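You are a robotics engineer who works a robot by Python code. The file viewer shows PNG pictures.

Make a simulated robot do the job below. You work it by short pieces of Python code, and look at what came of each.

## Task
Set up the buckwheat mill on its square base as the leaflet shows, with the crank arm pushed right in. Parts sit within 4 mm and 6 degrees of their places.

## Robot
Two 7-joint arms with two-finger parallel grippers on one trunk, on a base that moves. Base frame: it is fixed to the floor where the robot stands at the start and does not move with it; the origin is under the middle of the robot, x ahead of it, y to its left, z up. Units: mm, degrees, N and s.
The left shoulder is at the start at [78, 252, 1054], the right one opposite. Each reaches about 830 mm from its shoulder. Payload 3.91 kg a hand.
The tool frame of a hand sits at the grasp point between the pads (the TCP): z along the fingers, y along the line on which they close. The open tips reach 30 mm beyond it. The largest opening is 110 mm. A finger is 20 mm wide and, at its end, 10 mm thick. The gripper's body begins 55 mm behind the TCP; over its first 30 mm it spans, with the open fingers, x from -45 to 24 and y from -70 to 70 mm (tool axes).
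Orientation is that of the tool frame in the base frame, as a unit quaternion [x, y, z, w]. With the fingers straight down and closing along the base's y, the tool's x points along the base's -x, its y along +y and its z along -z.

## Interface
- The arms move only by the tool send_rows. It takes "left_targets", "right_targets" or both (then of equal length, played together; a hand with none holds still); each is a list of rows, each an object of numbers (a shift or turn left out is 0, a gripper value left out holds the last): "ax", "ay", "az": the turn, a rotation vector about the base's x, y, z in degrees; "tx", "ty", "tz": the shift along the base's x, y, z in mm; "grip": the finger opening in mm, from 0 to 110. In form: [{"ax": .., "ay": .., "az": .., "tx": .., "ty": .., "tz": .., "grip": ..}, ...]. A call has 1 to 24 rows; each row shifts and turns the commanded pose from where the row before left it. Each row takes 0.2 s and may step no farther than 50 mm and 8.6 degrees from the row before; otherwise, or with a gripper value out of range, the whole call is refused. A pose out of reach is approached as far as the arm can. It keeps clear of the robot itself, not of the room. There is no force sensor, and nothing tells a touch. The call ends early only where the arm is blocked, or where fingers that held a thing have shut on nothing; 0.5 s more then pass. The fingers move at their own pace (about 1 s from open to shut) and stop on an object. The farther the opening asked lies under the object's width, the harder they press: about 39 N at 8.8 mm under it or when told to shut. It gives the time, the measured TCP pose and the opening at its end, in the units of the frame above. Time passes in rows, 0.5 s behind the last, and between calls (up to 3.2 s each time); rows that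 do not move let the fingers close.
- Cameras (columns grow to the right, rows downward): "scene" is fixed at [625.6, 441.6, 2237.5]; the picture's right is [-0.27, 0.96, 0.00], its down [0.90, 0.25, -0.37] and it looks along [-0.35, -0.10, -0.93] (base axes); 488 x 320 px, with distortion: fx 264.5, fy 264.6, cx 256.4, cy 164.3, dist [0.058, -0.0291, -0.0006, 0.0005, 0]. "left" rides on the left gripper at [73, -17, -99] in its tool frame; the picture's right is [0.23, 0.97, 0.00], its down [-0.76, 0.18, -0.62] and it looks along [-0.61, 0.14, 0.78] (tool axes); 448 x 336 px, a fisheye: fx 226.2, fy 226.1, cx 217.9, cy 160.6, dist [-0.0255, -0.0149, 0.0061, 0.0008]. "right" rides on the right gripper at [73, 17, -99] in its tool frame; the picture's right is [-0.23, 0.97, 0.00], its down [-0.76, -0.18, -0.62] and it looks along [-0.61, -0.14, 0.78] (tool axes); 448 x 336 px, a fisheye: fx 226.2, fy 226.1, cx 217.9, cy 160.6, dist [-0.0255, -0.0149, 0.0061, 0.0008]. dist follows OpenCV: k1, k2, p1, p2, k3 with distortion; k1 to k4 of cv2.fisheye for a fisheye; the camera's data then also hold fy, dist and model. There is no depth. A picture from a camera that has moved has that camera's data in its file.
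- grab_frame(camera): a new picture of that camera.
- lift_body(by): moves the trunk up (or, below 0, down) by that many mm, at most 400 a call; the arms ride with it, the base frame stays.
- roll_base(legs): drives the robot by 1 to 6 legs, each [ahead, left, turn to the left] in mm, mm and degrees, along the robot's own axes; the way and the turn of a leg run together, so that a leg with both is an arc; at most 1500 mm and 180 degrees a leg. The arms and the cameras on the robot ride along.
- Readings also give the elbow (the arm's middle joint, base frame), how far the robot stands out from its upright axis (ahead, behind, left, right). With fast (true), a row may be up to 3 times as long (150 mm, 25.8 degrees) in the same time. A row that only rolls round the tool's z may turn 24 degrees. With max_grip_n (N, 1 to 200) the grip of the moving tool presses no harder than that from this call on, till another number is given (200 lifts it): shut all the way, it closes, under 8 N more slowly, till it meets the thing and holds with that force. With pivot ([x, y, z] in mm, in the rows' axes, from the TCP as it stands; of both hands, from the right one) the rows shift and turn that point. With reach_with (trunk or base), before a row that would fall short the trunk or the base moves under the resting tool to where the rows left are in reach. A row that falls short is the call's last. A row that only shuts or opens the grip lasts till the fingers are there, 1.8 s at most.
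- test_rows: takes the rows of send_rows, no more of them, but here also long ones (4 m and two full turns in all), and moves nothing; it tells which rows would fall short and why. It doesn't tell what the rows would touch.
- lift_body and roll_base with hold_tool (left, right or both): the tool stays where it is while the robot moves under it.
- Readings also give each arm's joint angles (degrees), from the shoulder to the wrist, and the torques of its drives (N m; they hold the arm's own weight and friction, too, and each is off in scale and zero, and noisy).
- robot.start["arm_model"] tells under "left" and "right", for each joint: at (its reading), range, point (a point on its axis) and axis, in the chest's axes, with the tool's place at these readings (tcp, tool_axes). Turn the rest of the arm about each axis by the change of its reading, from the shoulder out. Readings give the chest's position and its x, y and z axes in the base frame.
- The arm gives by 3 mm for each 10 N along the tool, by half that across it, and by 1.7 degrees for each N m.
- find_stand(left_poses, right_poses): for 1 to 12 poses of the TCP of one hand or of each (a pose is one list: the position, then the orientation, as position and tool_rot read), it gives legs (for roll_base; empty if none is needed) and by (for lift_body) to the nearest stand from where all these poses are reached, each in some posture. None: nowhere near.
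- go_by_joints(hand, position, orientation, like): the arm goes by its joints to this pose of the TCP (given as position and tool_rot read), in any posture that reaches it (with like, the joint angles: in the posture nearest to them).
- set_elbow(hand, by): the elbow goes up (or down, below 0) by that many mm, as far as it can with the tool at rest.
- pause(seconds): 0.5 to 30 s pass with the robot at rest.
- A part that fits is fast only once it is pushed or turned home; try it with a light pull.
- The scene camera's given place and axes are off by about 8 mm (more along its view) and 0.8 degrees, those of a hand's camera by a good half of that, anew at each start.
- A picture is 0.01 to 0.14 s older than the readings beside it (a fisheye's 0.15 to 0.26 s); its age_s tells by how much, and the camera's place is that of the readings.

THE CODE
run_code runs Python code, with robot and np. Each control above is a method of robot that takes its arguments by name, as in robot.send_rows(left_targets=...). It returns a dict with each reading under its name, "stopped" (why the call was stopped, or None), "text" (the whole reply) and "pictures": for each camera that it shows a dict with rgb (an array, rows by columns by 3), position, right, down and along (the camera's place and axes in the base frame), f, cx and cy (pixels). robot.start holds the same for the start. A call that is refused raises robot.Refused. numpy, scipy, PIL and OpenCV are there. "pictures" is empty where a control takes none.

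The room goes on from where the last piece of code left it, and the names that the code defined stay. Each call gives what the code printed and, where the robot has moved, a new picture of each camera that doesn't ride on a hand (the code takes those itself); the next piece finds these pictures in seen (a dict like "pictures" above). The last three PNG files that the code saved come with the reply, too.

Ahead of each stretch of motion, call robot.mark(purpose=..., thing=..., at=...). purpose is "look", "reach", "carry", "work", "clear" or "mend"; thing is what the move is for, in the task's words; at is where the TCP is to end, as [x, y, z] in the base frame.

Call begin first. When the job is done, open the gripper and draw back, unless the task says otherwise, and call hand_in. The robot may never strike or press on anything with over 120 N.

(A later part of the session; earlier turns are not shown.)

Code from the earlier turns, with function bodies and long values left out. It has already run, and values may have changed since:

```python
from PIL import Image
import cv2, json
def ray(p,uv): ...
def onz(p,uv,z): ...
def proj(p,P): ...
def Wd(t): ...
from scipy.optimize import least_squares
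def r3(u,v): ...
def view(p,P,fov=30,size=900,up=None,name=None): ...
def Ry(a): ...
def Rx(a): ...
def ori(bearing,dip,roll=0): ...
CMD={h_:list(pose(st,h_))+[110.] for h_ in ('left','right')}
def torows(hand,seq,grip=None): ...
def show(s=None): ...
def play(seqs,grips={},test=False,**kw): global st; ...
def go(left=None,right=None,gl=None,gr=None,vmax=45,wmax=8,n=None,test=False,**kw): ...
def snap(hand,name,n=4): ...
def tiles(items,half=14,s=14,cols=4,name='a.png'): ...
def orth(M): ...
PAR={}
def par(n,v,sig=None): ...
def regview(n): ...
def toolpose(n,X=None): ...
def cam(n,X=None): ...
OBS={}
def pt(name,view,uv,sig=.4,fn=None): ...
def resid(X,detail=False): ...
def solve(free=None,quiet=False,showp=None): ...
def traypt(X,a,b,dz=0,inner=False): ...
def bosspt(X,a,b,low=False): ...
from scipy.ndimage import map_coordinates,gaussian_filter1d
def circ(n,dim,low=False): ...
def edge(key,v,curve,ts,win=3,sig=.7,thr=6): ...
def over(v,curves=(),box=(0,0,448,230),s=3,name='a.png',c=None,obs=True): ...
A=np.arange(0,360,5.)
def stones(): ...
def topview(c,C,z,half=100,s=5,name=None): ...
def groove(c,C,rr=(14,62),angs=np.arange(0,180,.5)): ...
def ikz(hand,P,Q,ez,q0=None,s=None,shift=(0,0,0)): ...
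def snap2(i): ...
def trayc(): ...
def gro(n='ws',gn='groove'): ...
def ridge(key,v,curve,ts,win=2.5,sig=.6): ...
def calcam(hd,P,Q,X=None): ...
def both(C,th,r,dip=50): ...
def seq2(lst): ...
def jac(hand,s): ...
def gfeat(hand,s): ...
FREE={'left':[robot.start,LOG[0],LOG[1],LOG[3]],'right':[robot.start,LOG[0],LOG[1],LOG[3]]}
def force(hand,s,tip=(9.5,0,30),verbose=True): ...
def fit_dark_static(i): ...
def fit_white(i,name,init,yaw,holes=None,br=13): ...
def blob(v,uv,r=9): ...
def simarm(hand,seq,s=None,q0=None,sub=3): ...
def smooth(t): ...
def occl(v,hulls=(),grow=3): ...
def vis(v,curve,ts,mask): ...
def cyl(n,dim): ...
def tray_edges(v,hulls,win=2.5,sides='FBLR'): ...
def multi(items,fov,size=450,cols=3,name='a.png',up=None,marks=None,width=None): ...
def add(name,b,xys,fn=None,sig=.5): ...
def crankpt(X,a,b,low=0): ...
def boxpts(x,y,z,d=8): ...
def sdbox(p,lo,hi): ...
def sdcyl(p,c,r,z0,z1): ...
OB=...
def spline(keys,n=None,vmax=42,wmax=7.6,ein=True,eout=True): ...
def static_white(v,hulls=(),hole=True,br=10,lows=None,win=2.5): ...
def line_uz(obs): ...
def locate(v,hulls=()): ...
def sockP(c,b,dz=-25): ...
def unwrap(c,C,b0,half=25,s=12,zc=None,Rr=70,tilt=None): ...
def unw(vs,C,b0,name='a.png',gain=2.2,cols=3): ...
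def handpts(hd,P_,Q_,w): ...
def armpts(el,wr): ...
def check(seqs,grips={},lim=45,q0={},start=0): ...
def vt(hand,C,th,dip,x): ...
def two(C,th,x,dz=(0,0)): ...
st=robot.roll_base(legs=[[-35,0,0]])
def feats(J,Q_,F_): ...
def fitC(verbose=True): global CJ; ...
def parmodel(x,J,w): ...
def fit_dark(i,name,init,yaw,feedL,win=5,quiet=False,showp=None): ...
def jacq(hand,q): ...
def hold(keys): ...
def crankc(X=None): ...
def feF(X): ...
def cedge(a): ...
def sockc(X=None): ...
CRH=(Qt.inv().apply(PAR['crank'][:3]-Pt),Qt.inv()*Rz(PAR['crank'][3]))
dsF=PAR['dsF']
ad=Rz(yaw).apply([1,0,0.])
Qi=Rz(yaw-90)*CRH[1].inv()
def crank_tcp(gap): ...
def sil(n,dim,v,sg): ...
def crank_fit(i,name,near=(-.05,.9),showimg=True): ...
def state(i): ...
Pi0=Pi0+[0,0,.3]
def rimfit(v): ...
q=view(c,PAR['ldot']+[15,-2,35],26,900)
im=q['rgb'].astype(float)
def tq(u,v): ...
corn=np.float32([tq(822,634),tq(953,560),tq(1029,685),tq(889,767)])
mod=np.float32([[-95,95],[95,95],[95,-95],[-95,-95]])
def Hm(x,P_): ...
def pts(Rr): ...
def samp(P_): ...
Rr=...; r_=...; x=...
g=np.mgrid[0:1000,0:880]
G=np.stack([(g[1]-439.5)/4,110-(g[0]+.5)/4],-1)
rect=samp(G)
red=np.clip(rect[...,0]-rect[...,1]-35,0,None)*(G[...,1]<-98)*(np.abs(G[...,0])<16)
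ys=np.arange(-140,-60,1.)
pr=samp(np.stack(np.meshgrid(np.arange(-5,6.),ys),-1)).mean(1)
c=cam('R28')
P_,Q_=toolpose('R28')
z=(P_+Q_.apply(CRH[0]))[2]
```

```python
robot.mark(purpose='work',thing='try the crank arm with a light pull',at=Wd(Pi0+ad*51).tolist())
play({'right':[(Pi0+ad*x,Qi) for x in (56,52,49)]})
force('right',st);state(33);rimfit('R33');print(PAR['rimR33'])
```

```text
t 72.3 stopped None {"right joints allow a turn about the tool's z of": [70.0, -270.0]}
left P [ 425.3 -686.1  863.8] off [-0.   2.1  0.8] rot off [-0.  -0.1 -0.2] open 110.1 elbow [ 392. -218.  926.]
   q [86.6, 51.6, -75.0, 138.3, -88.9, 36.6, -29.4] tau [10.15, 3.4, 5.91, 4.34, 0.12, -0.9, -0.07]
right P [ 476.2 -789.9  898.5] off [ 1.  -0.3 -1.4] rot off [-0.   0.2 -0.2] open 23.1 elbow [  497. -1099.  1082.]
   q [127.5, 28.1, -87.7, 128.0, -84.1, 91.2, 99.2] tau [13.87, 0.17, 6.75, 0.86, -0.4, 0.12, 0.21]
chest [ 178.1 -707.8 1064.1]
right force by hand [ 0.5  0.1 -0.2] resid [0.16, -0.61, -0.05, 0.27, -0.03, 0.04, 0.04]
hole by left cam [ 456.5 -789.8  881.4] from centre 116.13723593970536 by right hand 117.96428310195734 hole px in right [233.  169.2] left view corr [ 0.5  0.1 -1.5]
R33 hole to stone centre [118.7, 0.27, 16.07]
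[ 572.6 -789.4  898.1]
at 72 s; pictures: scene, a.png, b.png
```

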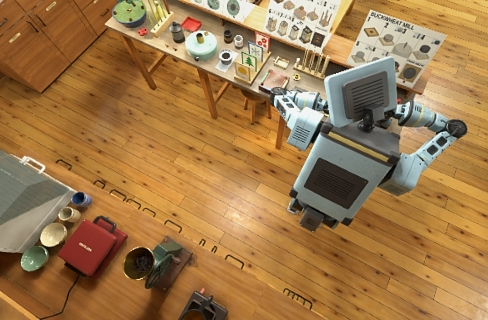

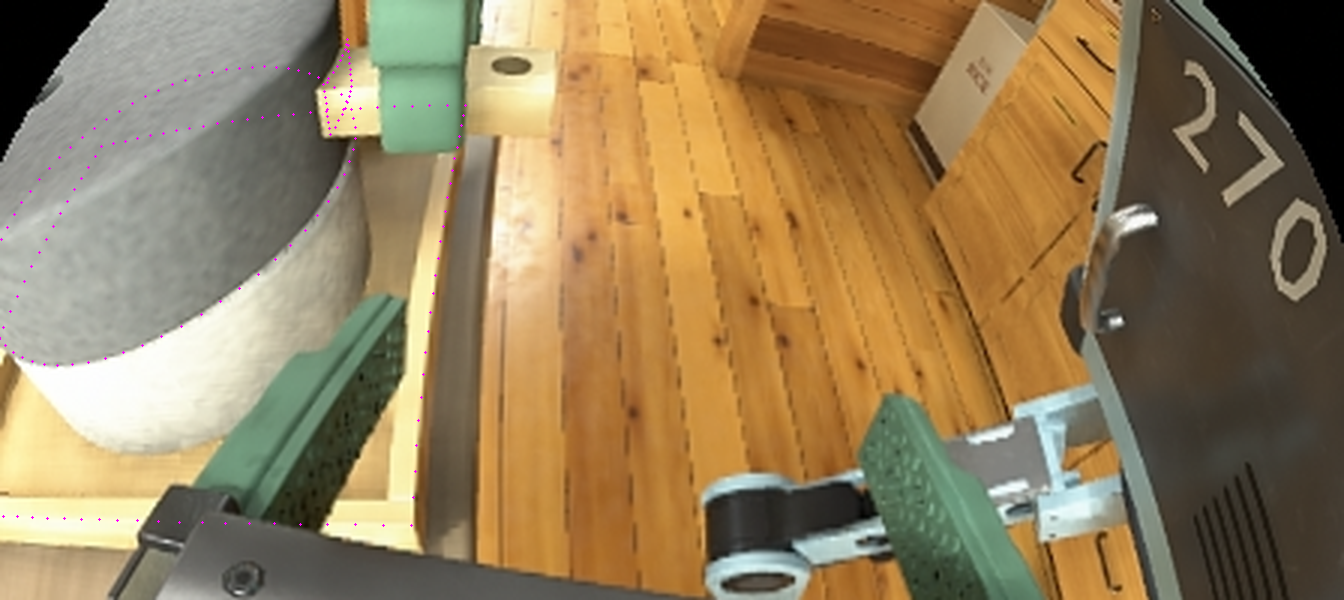

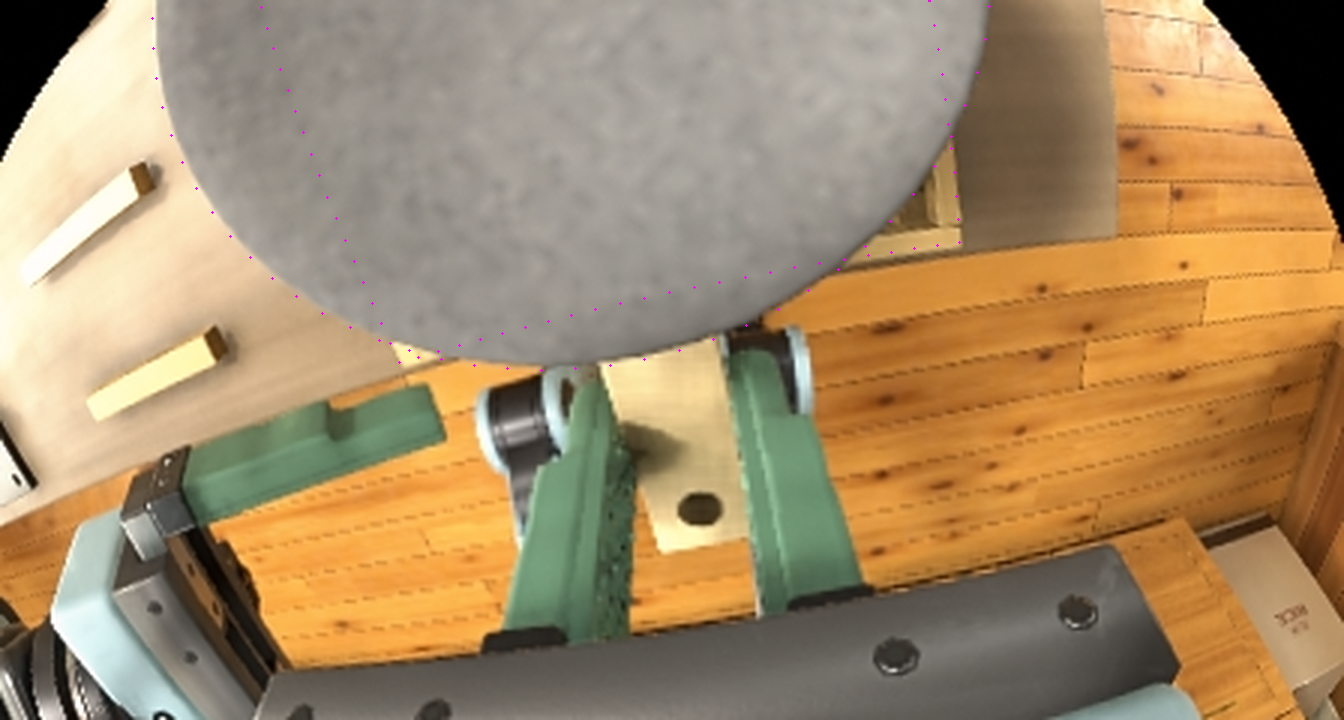

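```python
robot.mark(purpose='work',thing='push the crank arm right in',at=Wd(Pi0+ad*52).tolist())
play({'right':[(Pi0+ad*x,Qi) for x in (53,56)]})
force('right',st);state(34);rimfit('R34');print(PAR['rimR34'])
bk=multi([(v,(753,-868.6,835)) for v in ('R14','L22','L25','R2')],0,size=600,cols=2,width=100,name='c.png',marks=[[753,-868.6,z] for z in (795.5,810,830,850,870)])
```

```text
t 72.9 stopped None {"right joints allow a turn about the tool's z of": [70.0, -270.0]}
left P [ 424.5 -686.5  864.2] off [-0.8  1.6  1.2] rot off [-0.1 -0.2 -0.2] open 110.1 elbow [ 392. -218.  926.]
   q [86.6, 51.6, -75.0, 138.3, -88.9, 36.6, -29.4] tau [10.2, 3.9, 6.26, 3.7, 0.17, -0.87, -0.08]
right P [ 479.5 -789.2  898.5] off [-2.8  0.4 -1.4] rot off [-0.   0.2 -0.1] open 23.1 elbow [  497. -1099.  1080.]
   q [127.3, 28.2, -87.7, 127.0, -83.8, 91.4, 97.8] tau [14.63, 1.86, 7.18, -1.15, -1.33, 0.43, 0.23]
chest [ 177.9 -707.9 1064. ]
right force by hand [ 5.2 -0.9  0.1] resid [-0.15, 0.0, 0.05, -0.37, 0.03, -0.0, 0.05]
hole by left cam [ 458.7 -789.8  881.5] from centre 113.8642849221444 by right hand 113.52484838221812 hole px in right [233.  169.2] left view corr [ 0.2  0.2 -1.6]
R34 hole to stone centre [116.6, 0.17, 16.07]
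[ 574.9 -788.7  898.2]
at 73 s; pictures: scene, a.png, b.png, c.png
```

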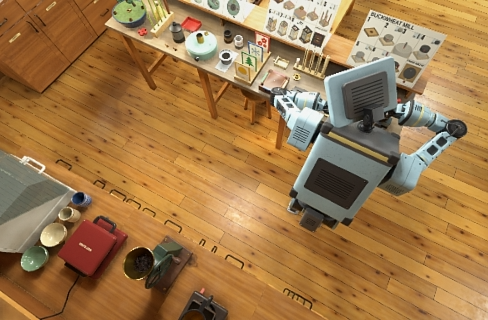

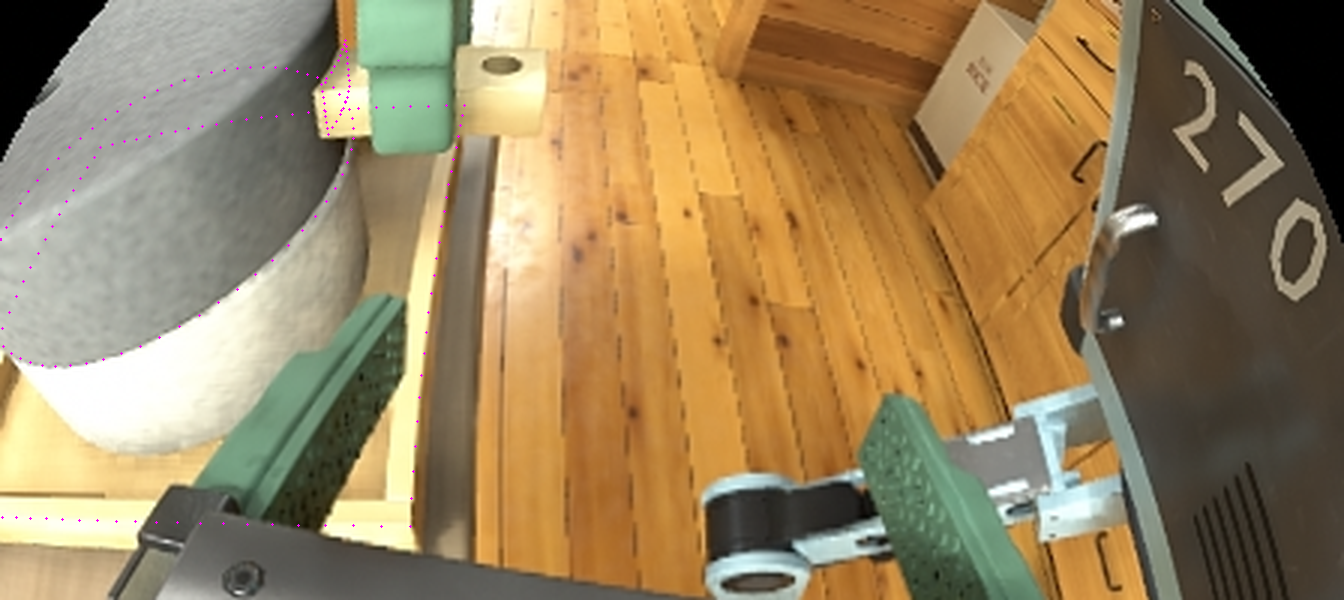

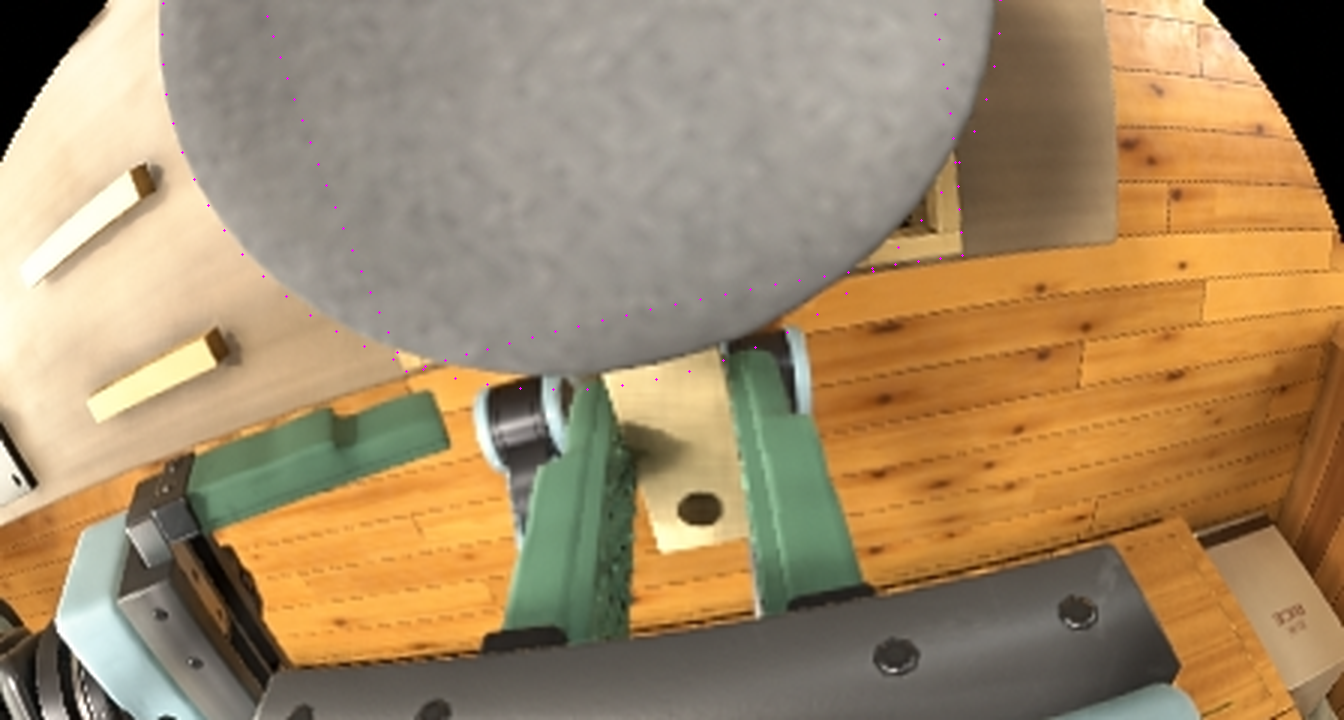

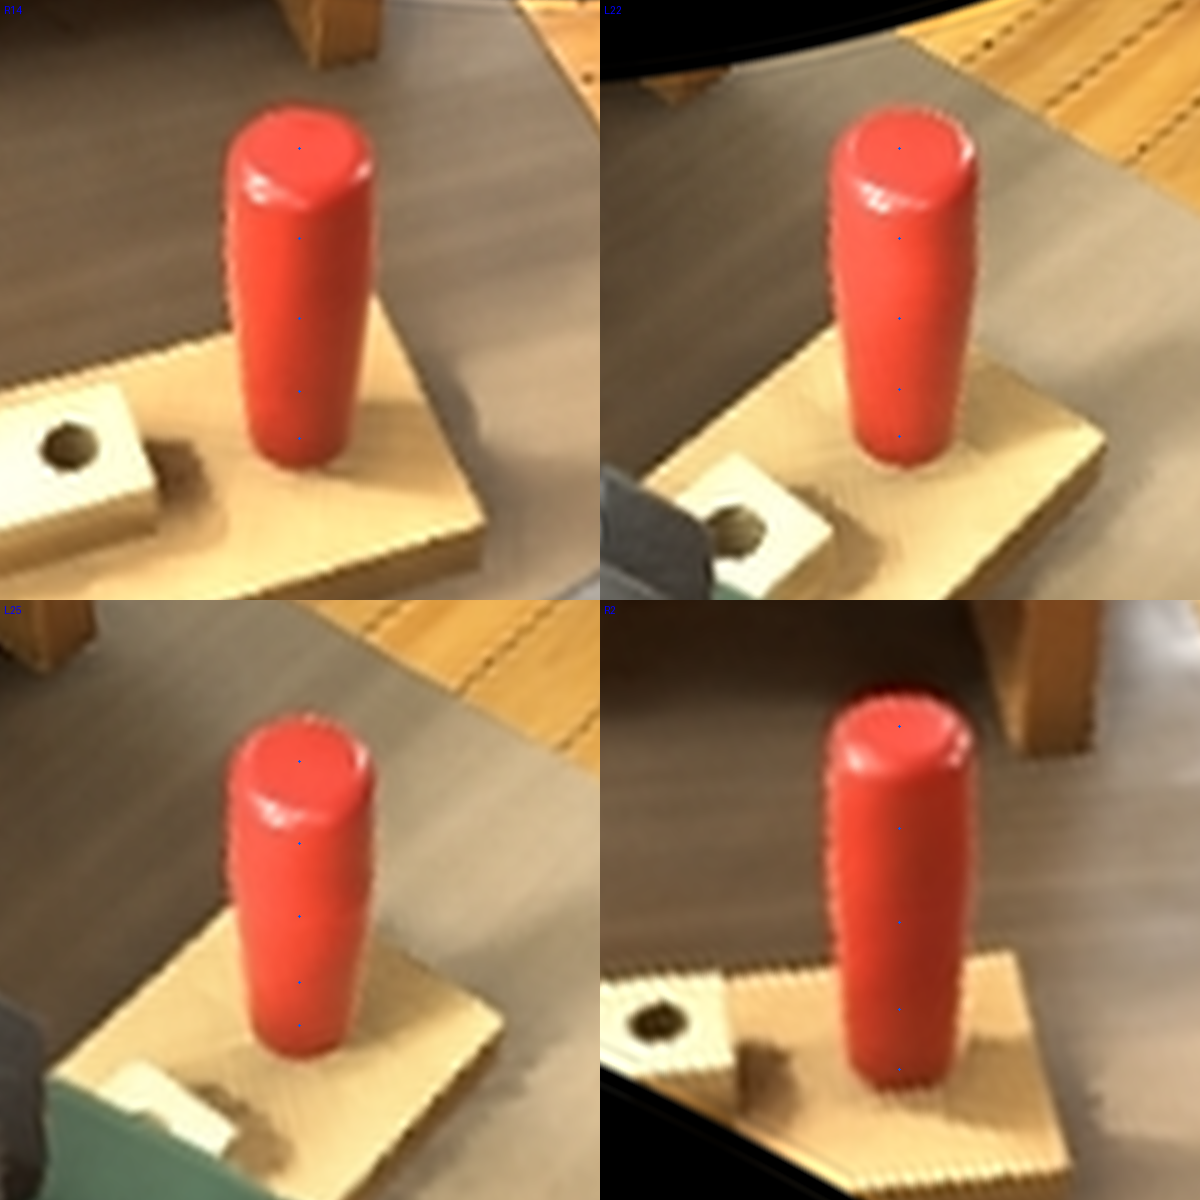

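```python
P0=Pi0+ad*54.5
robot.mark(purpose='clear',thing='crank arm',at=Wd(P0+[0,0,52]).tolist())
play({'right':[(P0,Qi),(P0,Qi),(P0+[-2,0,14],Qi),(P0+[-2,0,38],Qi),(P0+[0,0,52],Qi)]},{'right':[None,50,50,50,50]})
FREE['right'].append(st)
snap2(35)
over('R35',[circ('dsF','ddim')(PAR,A)]+trayc(),box=(0,0,448,240),name='b.png');over('L35',[],box=(0,0,448,200),name='a.png')
Qg=ori(75,90,180);Pg=np.array([752.6,-868.8,862.])
rs=spline([tuple(CMD['right'][:2]),(np.array([660,-840,953.]),ori(58,90,180)),(np.array([735,-864,938.]),Qg),(Pg+[-1,0,48],Qg)])
check({'right':rs});check({'right':rs+[(Pg+[0,0,20],Qg),(Pg,Qg)]},start=len(rs));print(len(rs))
r=play({'right':rs},test=True)
```

```text
t 74.5 stopped None {"right joints allow a turn about the tool's z of": [90.0, -270.0]}
left P [ 425.6 -685.7  863.3] off [0.2 2.5 0.3] rot off [ 0.1 -0.1 -0.3] open 110.1 elbow [ 391. -219.  928.]
   q [86.4, 51.6, -75.1, 138.1, -88.9, 36.5, -29.6] tau [10.8, 4.07, 6.4, 4.08, 0.11, -0.86, 0.02]
right P [ 480.8 -789.5  950.8] off [-0.   0.1 -1.1] rot off [ 0.1 -0.1 -0.1] open 50.3 elbow [  488. -1095.  1112.]
   q [132.6, 28.2, -83.2, 125.2, -76.4, 94.3, 97.0] tau [13.82, 0.08, 6.62, -0.4, -0.34, 0.18, 0.16]
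chest [ 177.3 -709.1 1066. ]
right end q [125.  21. -85.  65. -90.  96. -31.] elbow [  510. -1058.  1069.] max j4,j6 [123.7  99.7] ik err 0.0
{('right', 'shelf'): (24, 11), ('right', 'leaflet'): (20, 11), ('right', 'handle'): (15, 11), ('right', 'mill'): (22, 0.5), 'hands': (69, 0)}
right end q [121.  21. -87.  66. -93.  91. -31.] elbow [  509. -1059.  1046.] max j4,j6 [123.7  99.7] ik err 0.0
{('right', 'shelf'): (8, 13), ('right', 'leaflet'): (9, 13), ('right', 'rack'): (36, 13), ('right', 'handle'): (13, 12), 'hands': (251, 13)}
12
every row is in reach
at 75 s; pictures: scene, b.png, a.png
```

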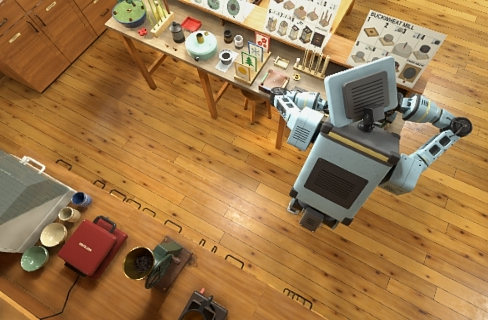

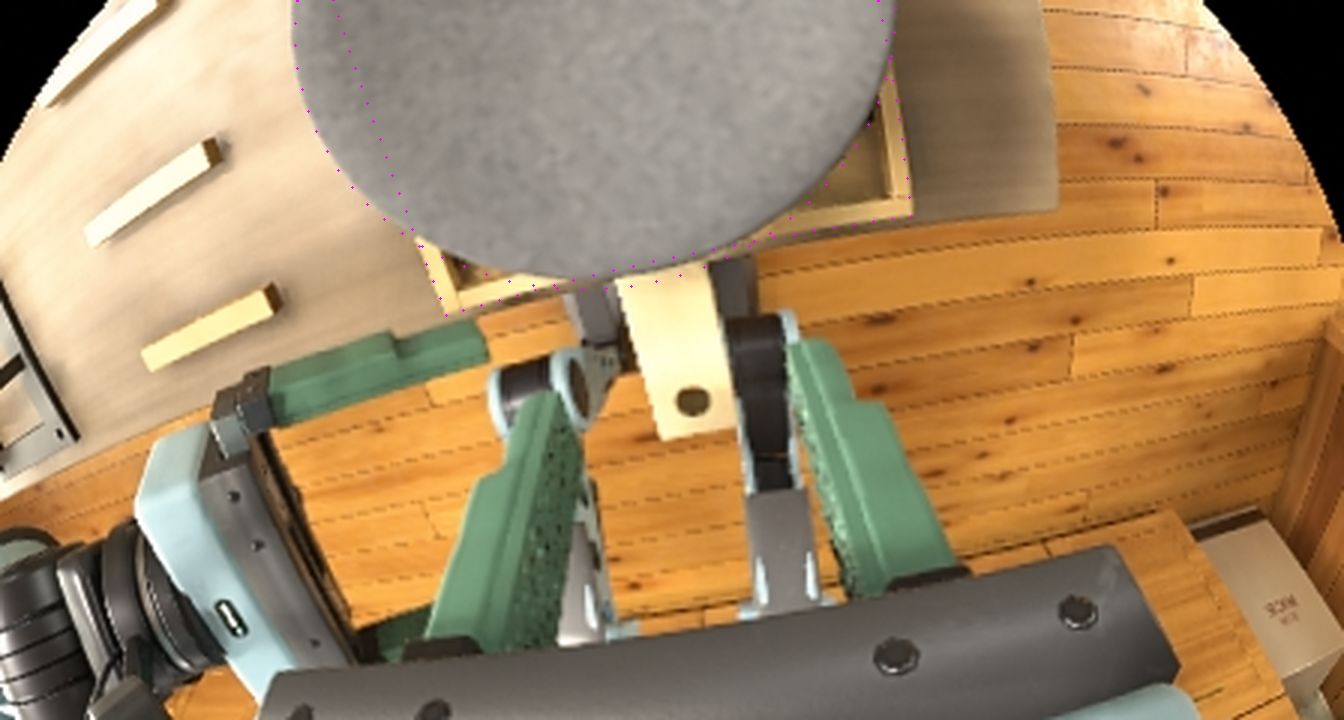

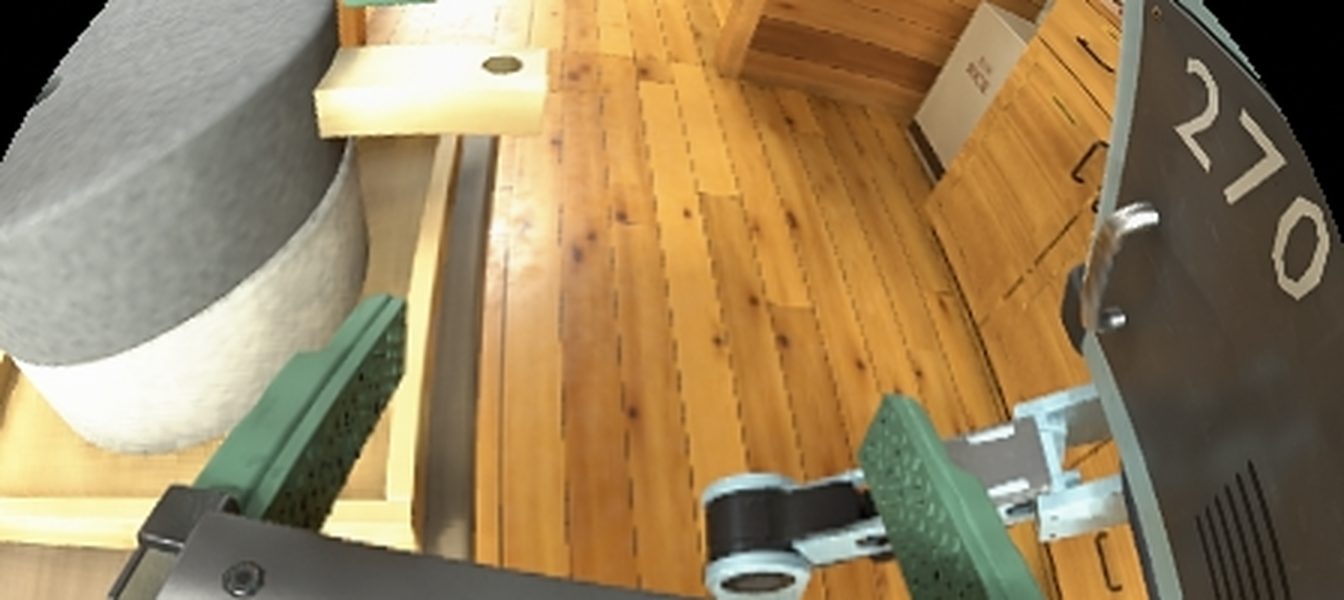

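```python
Qg=ori(80,90,180);Pg=np.array([752.2,-869.6,864.])
rs=spline([tuple(CMD['right'][:2]),(np.array([660,-842,954.]),ori(62,90,180)),(np.array([738,-866,938.]),Qg),(Pg+[-1,0,42],Qg),(Pg,Qg)])
check({'right':rs});r=play({'right':rs},test=True)
if 'every row is in reach' in r['text']:
    robot.mark(purpose='reach',thing='red crank handle',at=Wd(Pg).tolist())
    play({'right':rs});force('right',st)
    snap('right','R36');regview('R36')
    hax=np.array([[752.6,-868.8,z] for z in range(796,871,4)])
    over('R36',[hax]+trayc(),box=(0,0,448,280),name='b.png')
    Pt,Qt=toolpose('R36');print(Pt)
    bk=multi([('R36',(752.6,-868.8,835))],0,size=800,cols=1,width=80,name='c.png',marks=Pt+Qt.apply([[0,y,z] for z in range(-6,70,4) for y in (-11.3,0,11.3)]))
```

```text
right end q [121.  21. -87.  66. -93.  92. -36.] elbow [  509. -1060.  1046.] max j4,j6 [123.9 100. ] ik err 0.0
{('right', 'shelf'): (10, 13), ('right', 'leaflet'): (12, 13), ('right', 'rack'): (38, 13), ('right', 'handle'): (10, 11.5), ('right', 'mill'): (23, 0.5), 'hands': (69, 0)}
every row is in reach
t 77.7 stopped None {"right joints allow a turn about the tool's z of": [210.0, -130.0]}
left P [ 425.6 -685.9  863.5] off [0.2 2.3 0.5] rot off [ 0.  -0.2 -0.3] open 110.1 elbow [ 392. -218.  923.]
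   q [86.5, 51.6, -75.0, 138.2, -88.9, 36.5, -29.4] tau [9.98, 4.28, 6.01, 3.65, 0.18, -0.92, -0.07]
right P [ 750.7 -869.3  862.8] off [-1.5  0.3 -1.2] rot off [ 0.1 -0.1 -0. ] open 50.3 elbow [  507. -1059.  1040.]
   q [120.5, 21.5, -86.1, 66.4, -93.1, 91.9, -36.3] tau [20.03, -0.05, 6.89, 1.49, -0.38, 0.04, 0.15]
chest [ 177.1 -708.5 1064.1]
right force by hand [ 0.6  0.1 -0.3] resid [0.14, -0.69, -0.09, -0.2, -0.04, 0.05, -0.02]
[ 751.  -869.7  862.9]
at 78 s; pictures: scene, b.png, c.png
```

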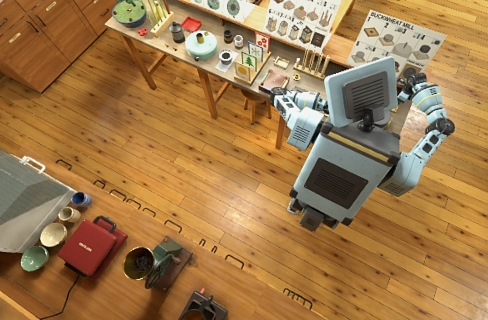

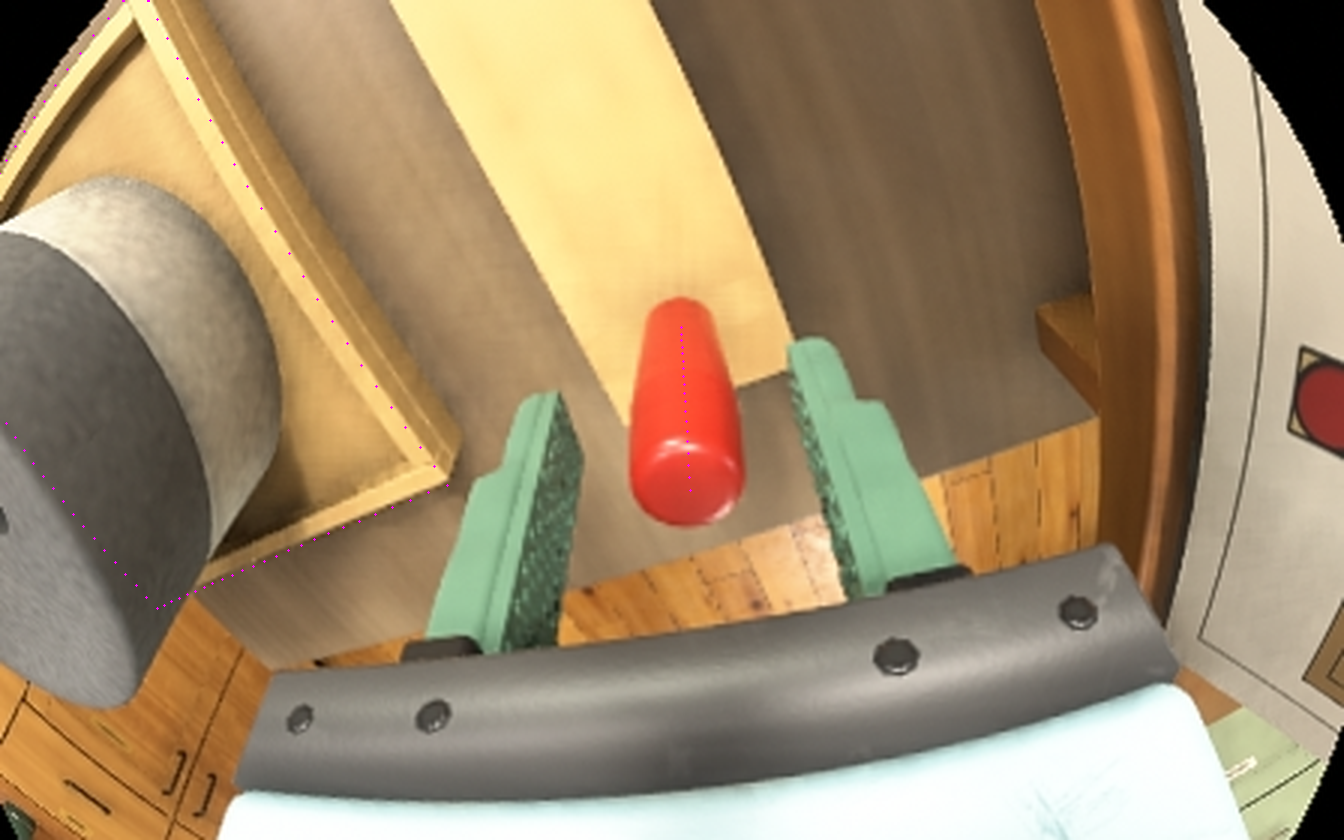

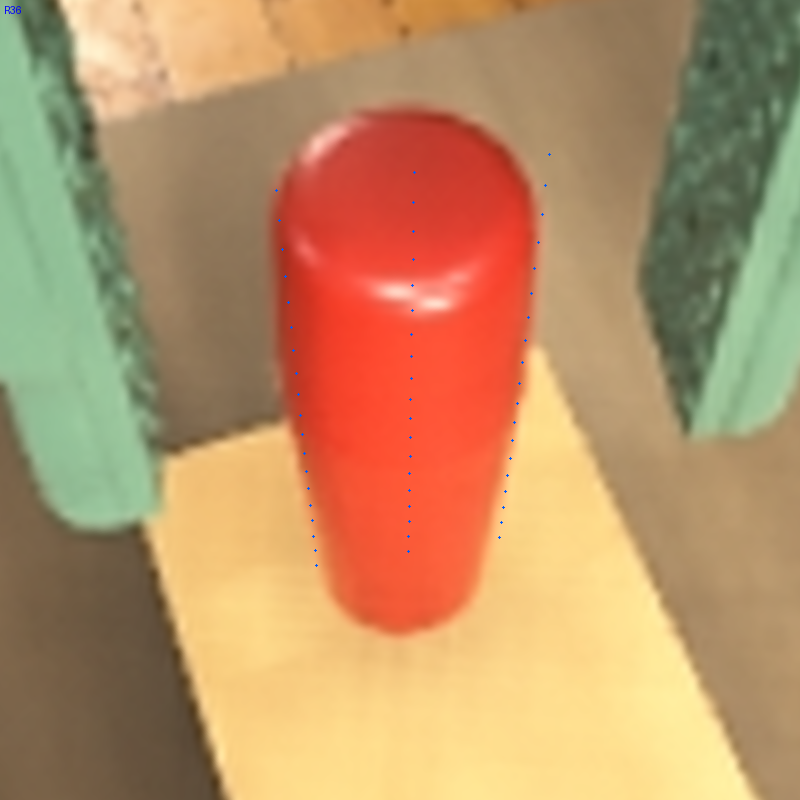

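```python
Pg=CMD['right'][0]+[.8,.8,0]
play({'right':[(Pg,Qg),(Pg,Qg)]},{'right':[40,0]});force('right',st)
snap('right','R37');regview('R37')
# the crank's hole and the upper stone as they are now
for i in range(30,35):
    for k in [k for k in OBS if k[1] in ('L%d'%i,'R%d'%i)]: OBS.pop(k)
par('dsG',[574.7,-788.8,899.2],[3,3,.3]);par('hole',[458.3,-789.4,883.5])
pt('hole','R35',blob('R35',np.array([693,401])/3,7.5),.25);pt('hole','L35',blob('L35',np.array([502,64])/3,7.5),.4)
for w in (4,2):
    edge('dtop','R35',circ('dsG','ddim'),np.r_[np.arange(100,168,6),np.arange(174,190,4),np.arange(200,260,6)],w)
    edge('dlow','L35',circ('dsG','ddim',True),np.arange(70,165,10),w);edge('wlow','L35',circ('wsF','wdim',True),np.arange(75,115,8),2)
    edge('trayF','L35',lambda X,t:traypt(X,-1,t),np.linspace(-.4,.9,8),2)
    tray_edges('R35',[cyl('dsG','ddim'),boxpts((445,505),(-803,-776),(868,885))],sides='LR')
    solve(['dsG','hole','v_L35','v_R35'],w>2)
HO=PAR['hole'].copy();OB.pop('handle');OB['crankset']=lambda p:sdbox(p,(446,-802,868),(505,-777,884))
Qn=ori(15,90,180);Pn=HO+[0,0,863-780+9]
rs=[(Pg+[0,0,8],Qg),(Pg+[0,0,26],Qg)]+spline([(Pg+[0,0,26],Qg),(Pg+[-8,0,75],Qg),(np.array([690,-856,994.]),ori(68,90,180)),(np.array([520,-806,1002.]),ori(26,90,180)),(Pn+[4,0,20],Qn),(Pn,Qn)],ein=False)
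check({'right':rs})
hp=np.array([[x,y,z] for x in (-11,0,11) for y in (-11,0,11) for z in range(0,84,4)])
print([(min((round(f(P_+Q_.apply(hp)).min()),k) for k,f in OB.items())) for P_,Q_ in rs])
r=play({'right':rs},test=True)
over('R37',[],box=(0,0,448,280),name='b.png')
```

```text
t 78.4 stopped None {"right joints allow a turn about the tool's z of": [210.0, -130.0]}
left P [ 425.7 -685.7  863.4] off [0.3 2.5 0.4] rot off [ 0.  -0.2 -0.3] open 110.1 elbow [ 392. -218.  923.]
   q [86.5, 51.6, -75.0, 138.2, -88.9, 36.5, -29.4] tau [10.85, 4.16, 6.02, 3.12, 0.21, -0.89, 0.01]
right P [ 753.6 -868.3  862.9] off [ 0.6  0.5 -1.1] rot off [ 0.1 -0.1 -0. ] open 21.5 elbow [  507. -1056.  1045.]
   q [120.5, 21.2, -86.1, 65.8, -93.2, 91.8, -36.5] tau [20.45, 0.41, 6.81, 1.84, -0.3, 0.1, 0.19]
chest [ 177.1 -708.3 1064.1]
right force by hand [ 0.  -0.1  0.3] resid [0.29, -0.27, -0.24, 0.09, -0.01, 0.01, 0.02]
dsG [575.59, -788.68, 899.13] +- [0.4, 0.3, 0.3]
hole [458.63, -789.1, 882.77] +- [0.4, 0.4, 0.5]
v_L35 [-0.25, 0.61, 0.03, 0.0, 0.01, 0.01] +- [0.3, 0.5, 0.5, 0.1, 0.1, 0.1]
v_R35 [0.15, 0.31, -0.73, 0.01, -0.01, 0.0] +- [0.4, 0.3, 0.5, 0.1, 0.1, 0.1]
big: {('prior', 'm_right'): 1.4, ('prior', 'fing'): 1.8, ('prior', 'v_L25'): 1.7, ('prior', 'v_R28'): 1.6, ('rackFR', 'R1'): 1.4, ('hole', 'L28'): 1.5}
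right end q [136.  28. -80. 127. -71.  95.  86.] elbow [  487. -1094.  1128.] max j4,j6 [127.4 104.4] ik err 0.0
{('right', 'shelf'): (16, 0), ('right', 'leaflet'): (15, 0), 'hands': (91, 13)}
[(-4, 'rack'), (14, 'rack'), (35, 'leaflet'), (51, 'leaflet'), (63, 'mill'), (39, 'mill'), (20, 'mill'), (20, 'mill'), (21, 'mill'), (22, 'mill'), (22, 'mill'), (21, 'mill'), (30, 'crankset'), (11, 'crankset')]
every row is in reach
at 78 s; pictures: scene, b.png
```

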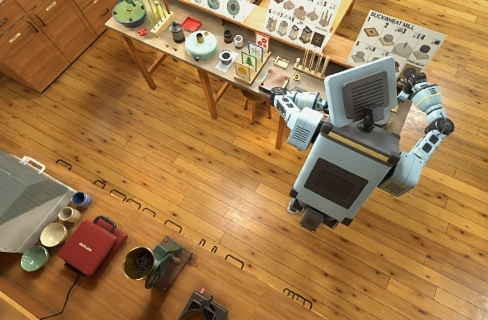

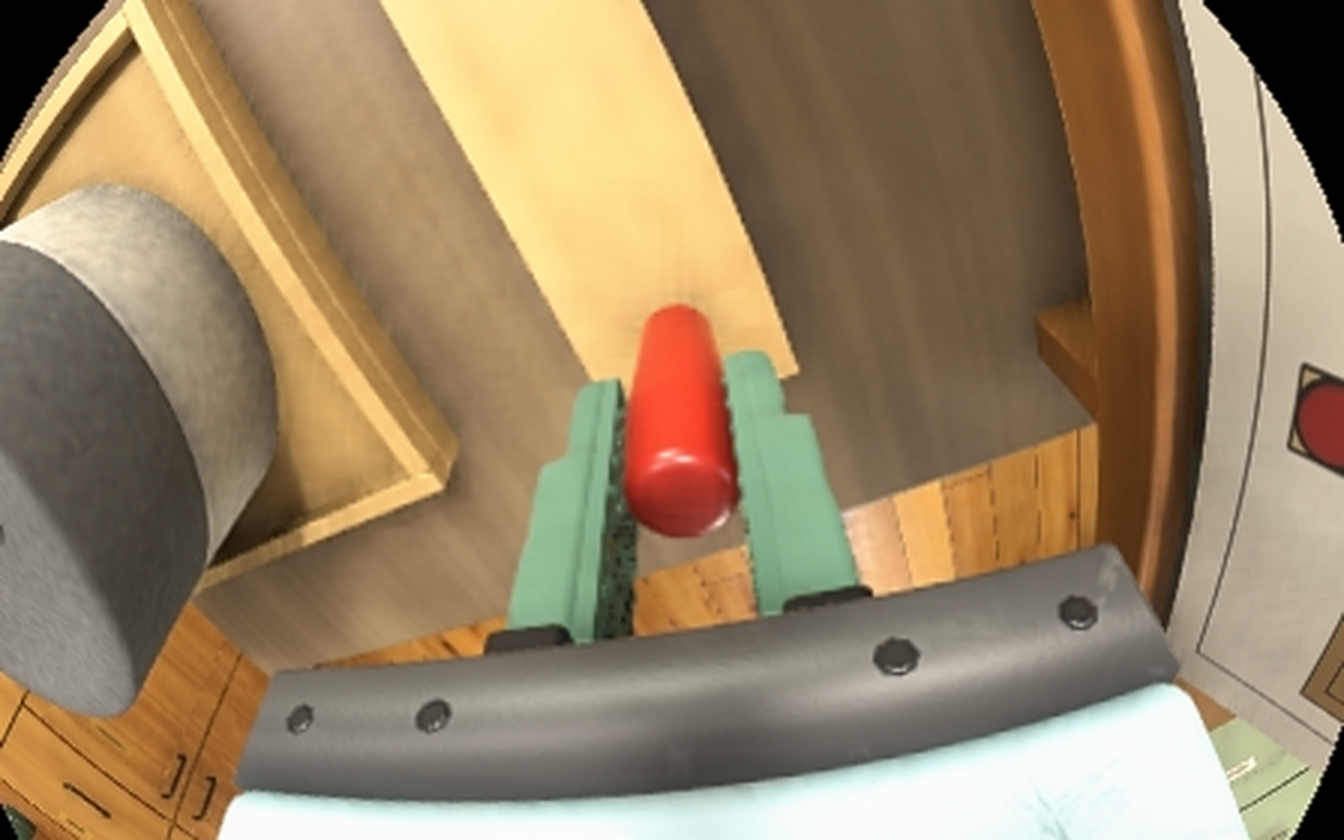

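```python
robot.mark(purpose='carry',thing='red handle into the crank arm',at=Wd(Pn-[0,0,24]).tolist())
play({'right':rs});force('right',st);FREE['right'].append(st)
snap2(38)
Pt,Qt=toolpose('R38');hax=Pt+Qt.apply([[-1,0,z] for z in range(-7,86,4)])
over('R38',[hax,HO],box=(0,0,448,240),name='b.png');over('L38',[hax,HO],box=(0,0,448,200),name='a.png')
bk=multi([('L38',HO+[0,0,8]),('R38',HO+[0,0,12])],0,size=700,cols=2,width=50,name='c.png',marks=np.vstack([hax,HO]))
```

```text
t 81.7 stopped None {"right joints allow a turn about the tool's z of": [100.0, -260.0]}
left P [ 425.7 -685.8  863.4] off [0.3 2.4 0.4] rot off [ 0.  -0.2 -0.3] open 110.1 elbow [ 395. -221.  927.]
   q [86.4, 51.6, -75.1, 138.1, -88.9, 36.5, -29.6] tau [10.64, 3.74, 6.17, 3.3, 0.2, -0.9, 0.02]
right P [ 458.5 -788.5  973. ] off [-0.2  0.6 -1.8] rot off [-0.2  0.1  0.1] open 21.4 elbow [  482. -1097.  1153.]
   q [140.7, 28.1, -85.8, 127.6, -69.6, 90.5, 84.2] tau [12.85, 1.18, 6.68, -0.68, -0.34, 0.11, 0.13]
chest [ 177.1 -708.  1065.8]
right force by hand [ 0.2 -0.1  0.4] resid [-0.29, 0.38, 0.15, 0.27, -0.02, -0.01, -0.04]
at 82 s; pictures: scene, b.png, a.png, c.png
```

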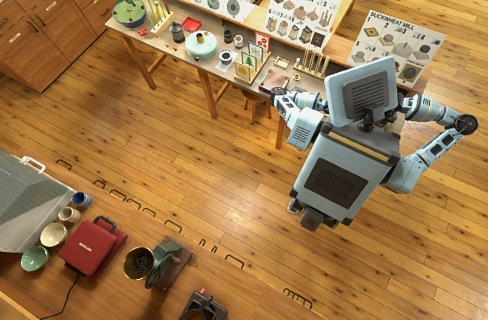

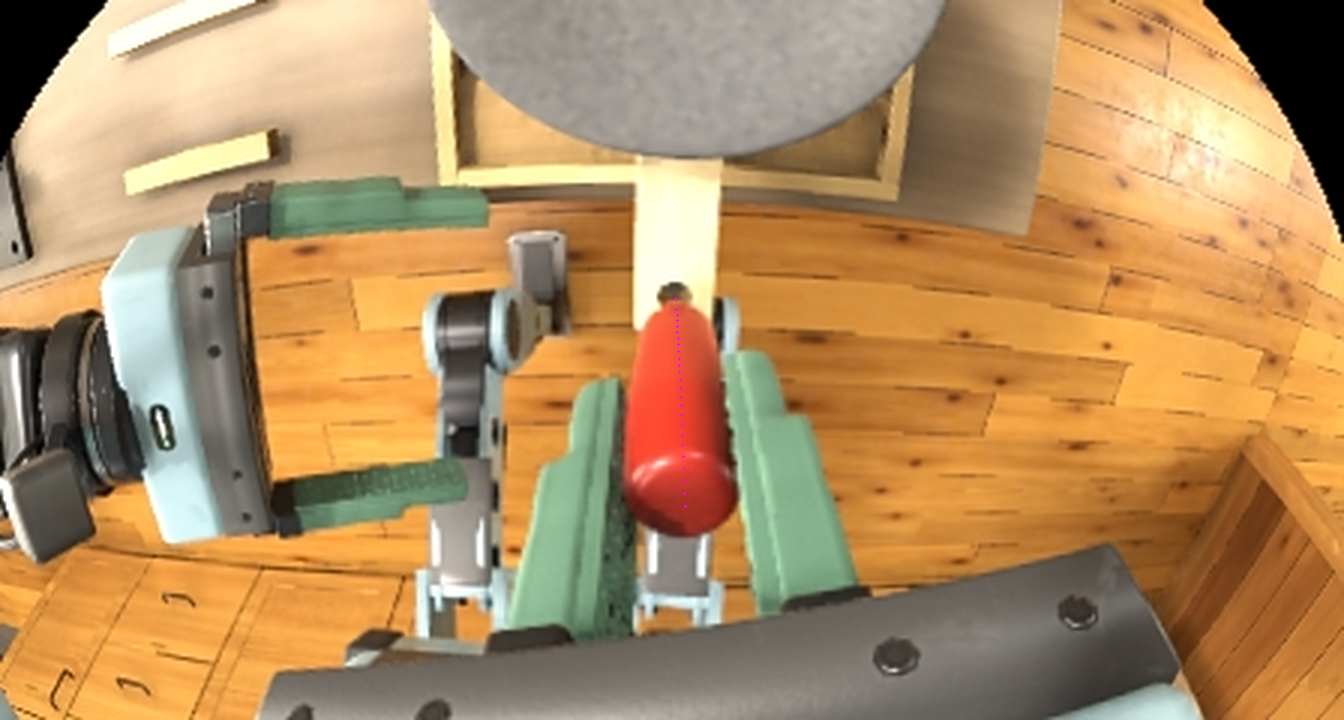

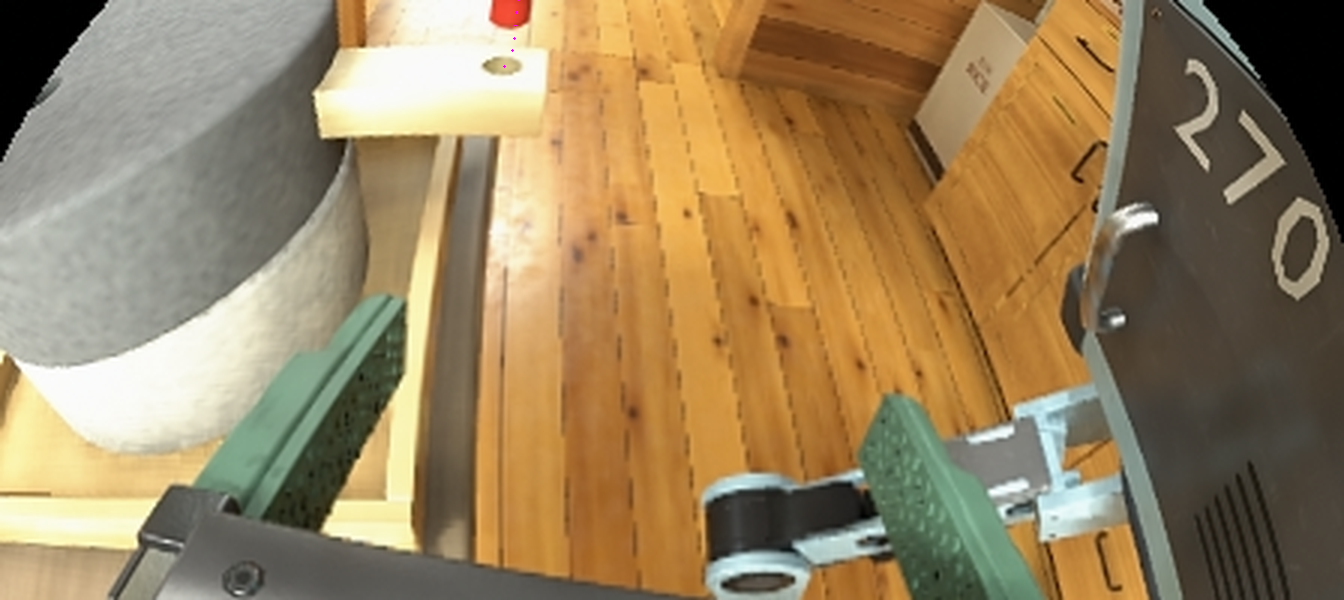

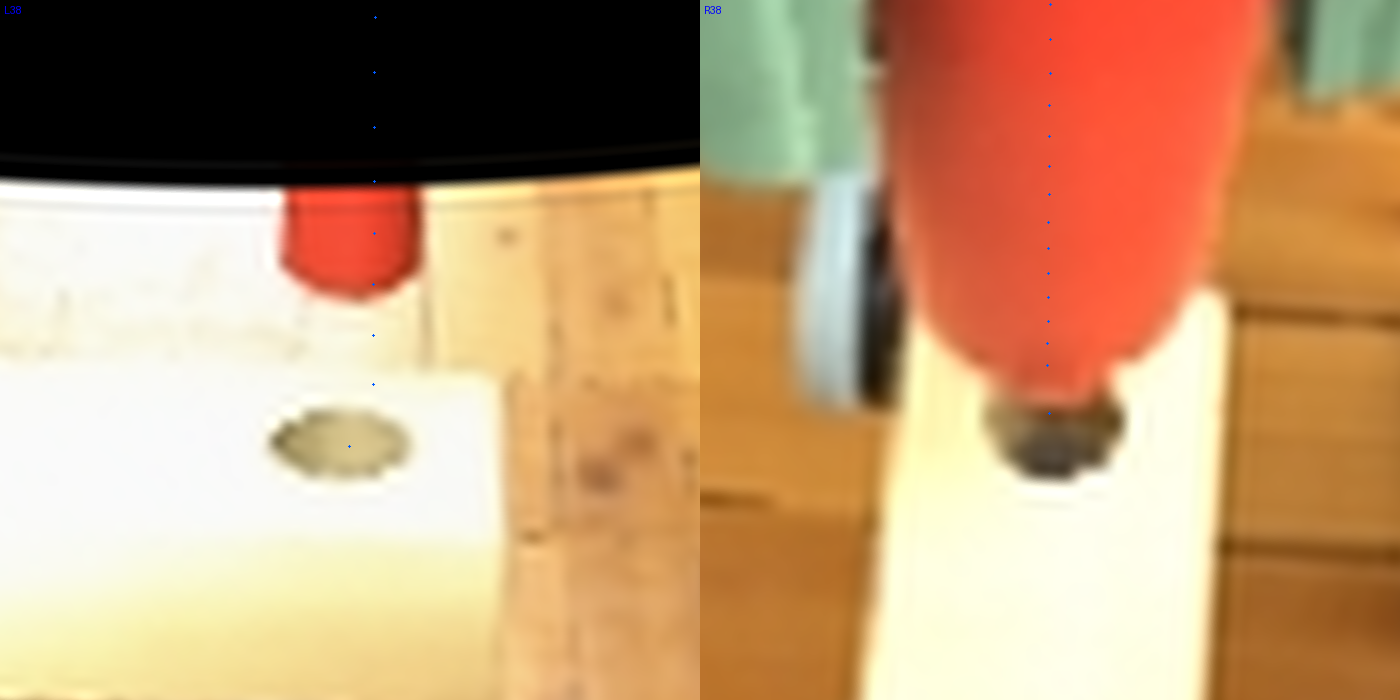

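```python
Ph0=CMD['right'][0]+[.8,.15,0]
play({'right':[(Ph0-[0,0,dz],Qn) for dz in (4,9,13,16,20)]});force('right',st)
snap2(39)
bk=multi([('L39',HO+[0,0,8]),('R39',HO+[0,0,12])],0,size=700,cols=2,width=50,name='c.png',marks=HO)
```

```text
t 83.0 stopped None {"right joints allow a turn about the tool's z of": [100.0, -260.0]}
left P [ 425.7 -685.7  863.4] off [0.3 2.5 0.4] rot off [ 0.  -0.2 -0.3] open 110.1 elbow [ 395. -221.  927.]
   q [86.4, 51.6, -75.1, 138.1, -88.9, 36.5, -29.6] tau [10.5, 3.84, 5.89, 3.61, 0.13, -0.89, -0.03]
right P [ 459.7 -787.4  953.6] off [ 0.2  1.5 -1.2] rot off [-0.2  0.1  0.1] open 21.4 elbow [  484. -1094.  1140.]
   q [138.7, 28.0, -87.5, 128.6, -72.6, 89.2, 84.8] tau [13.01, 0.5, 6.49, -0.38, -0.36, 0.08, 0.17]
chest [ 177.1 -708.  1065.8]
right force by hand [ 0.2  0.2 -0.4] resid [0.0, -0.25, 0.05, 0.2, -0.02, 0.02, 0.01]
at 83 s; pictures: scene, c.png
```

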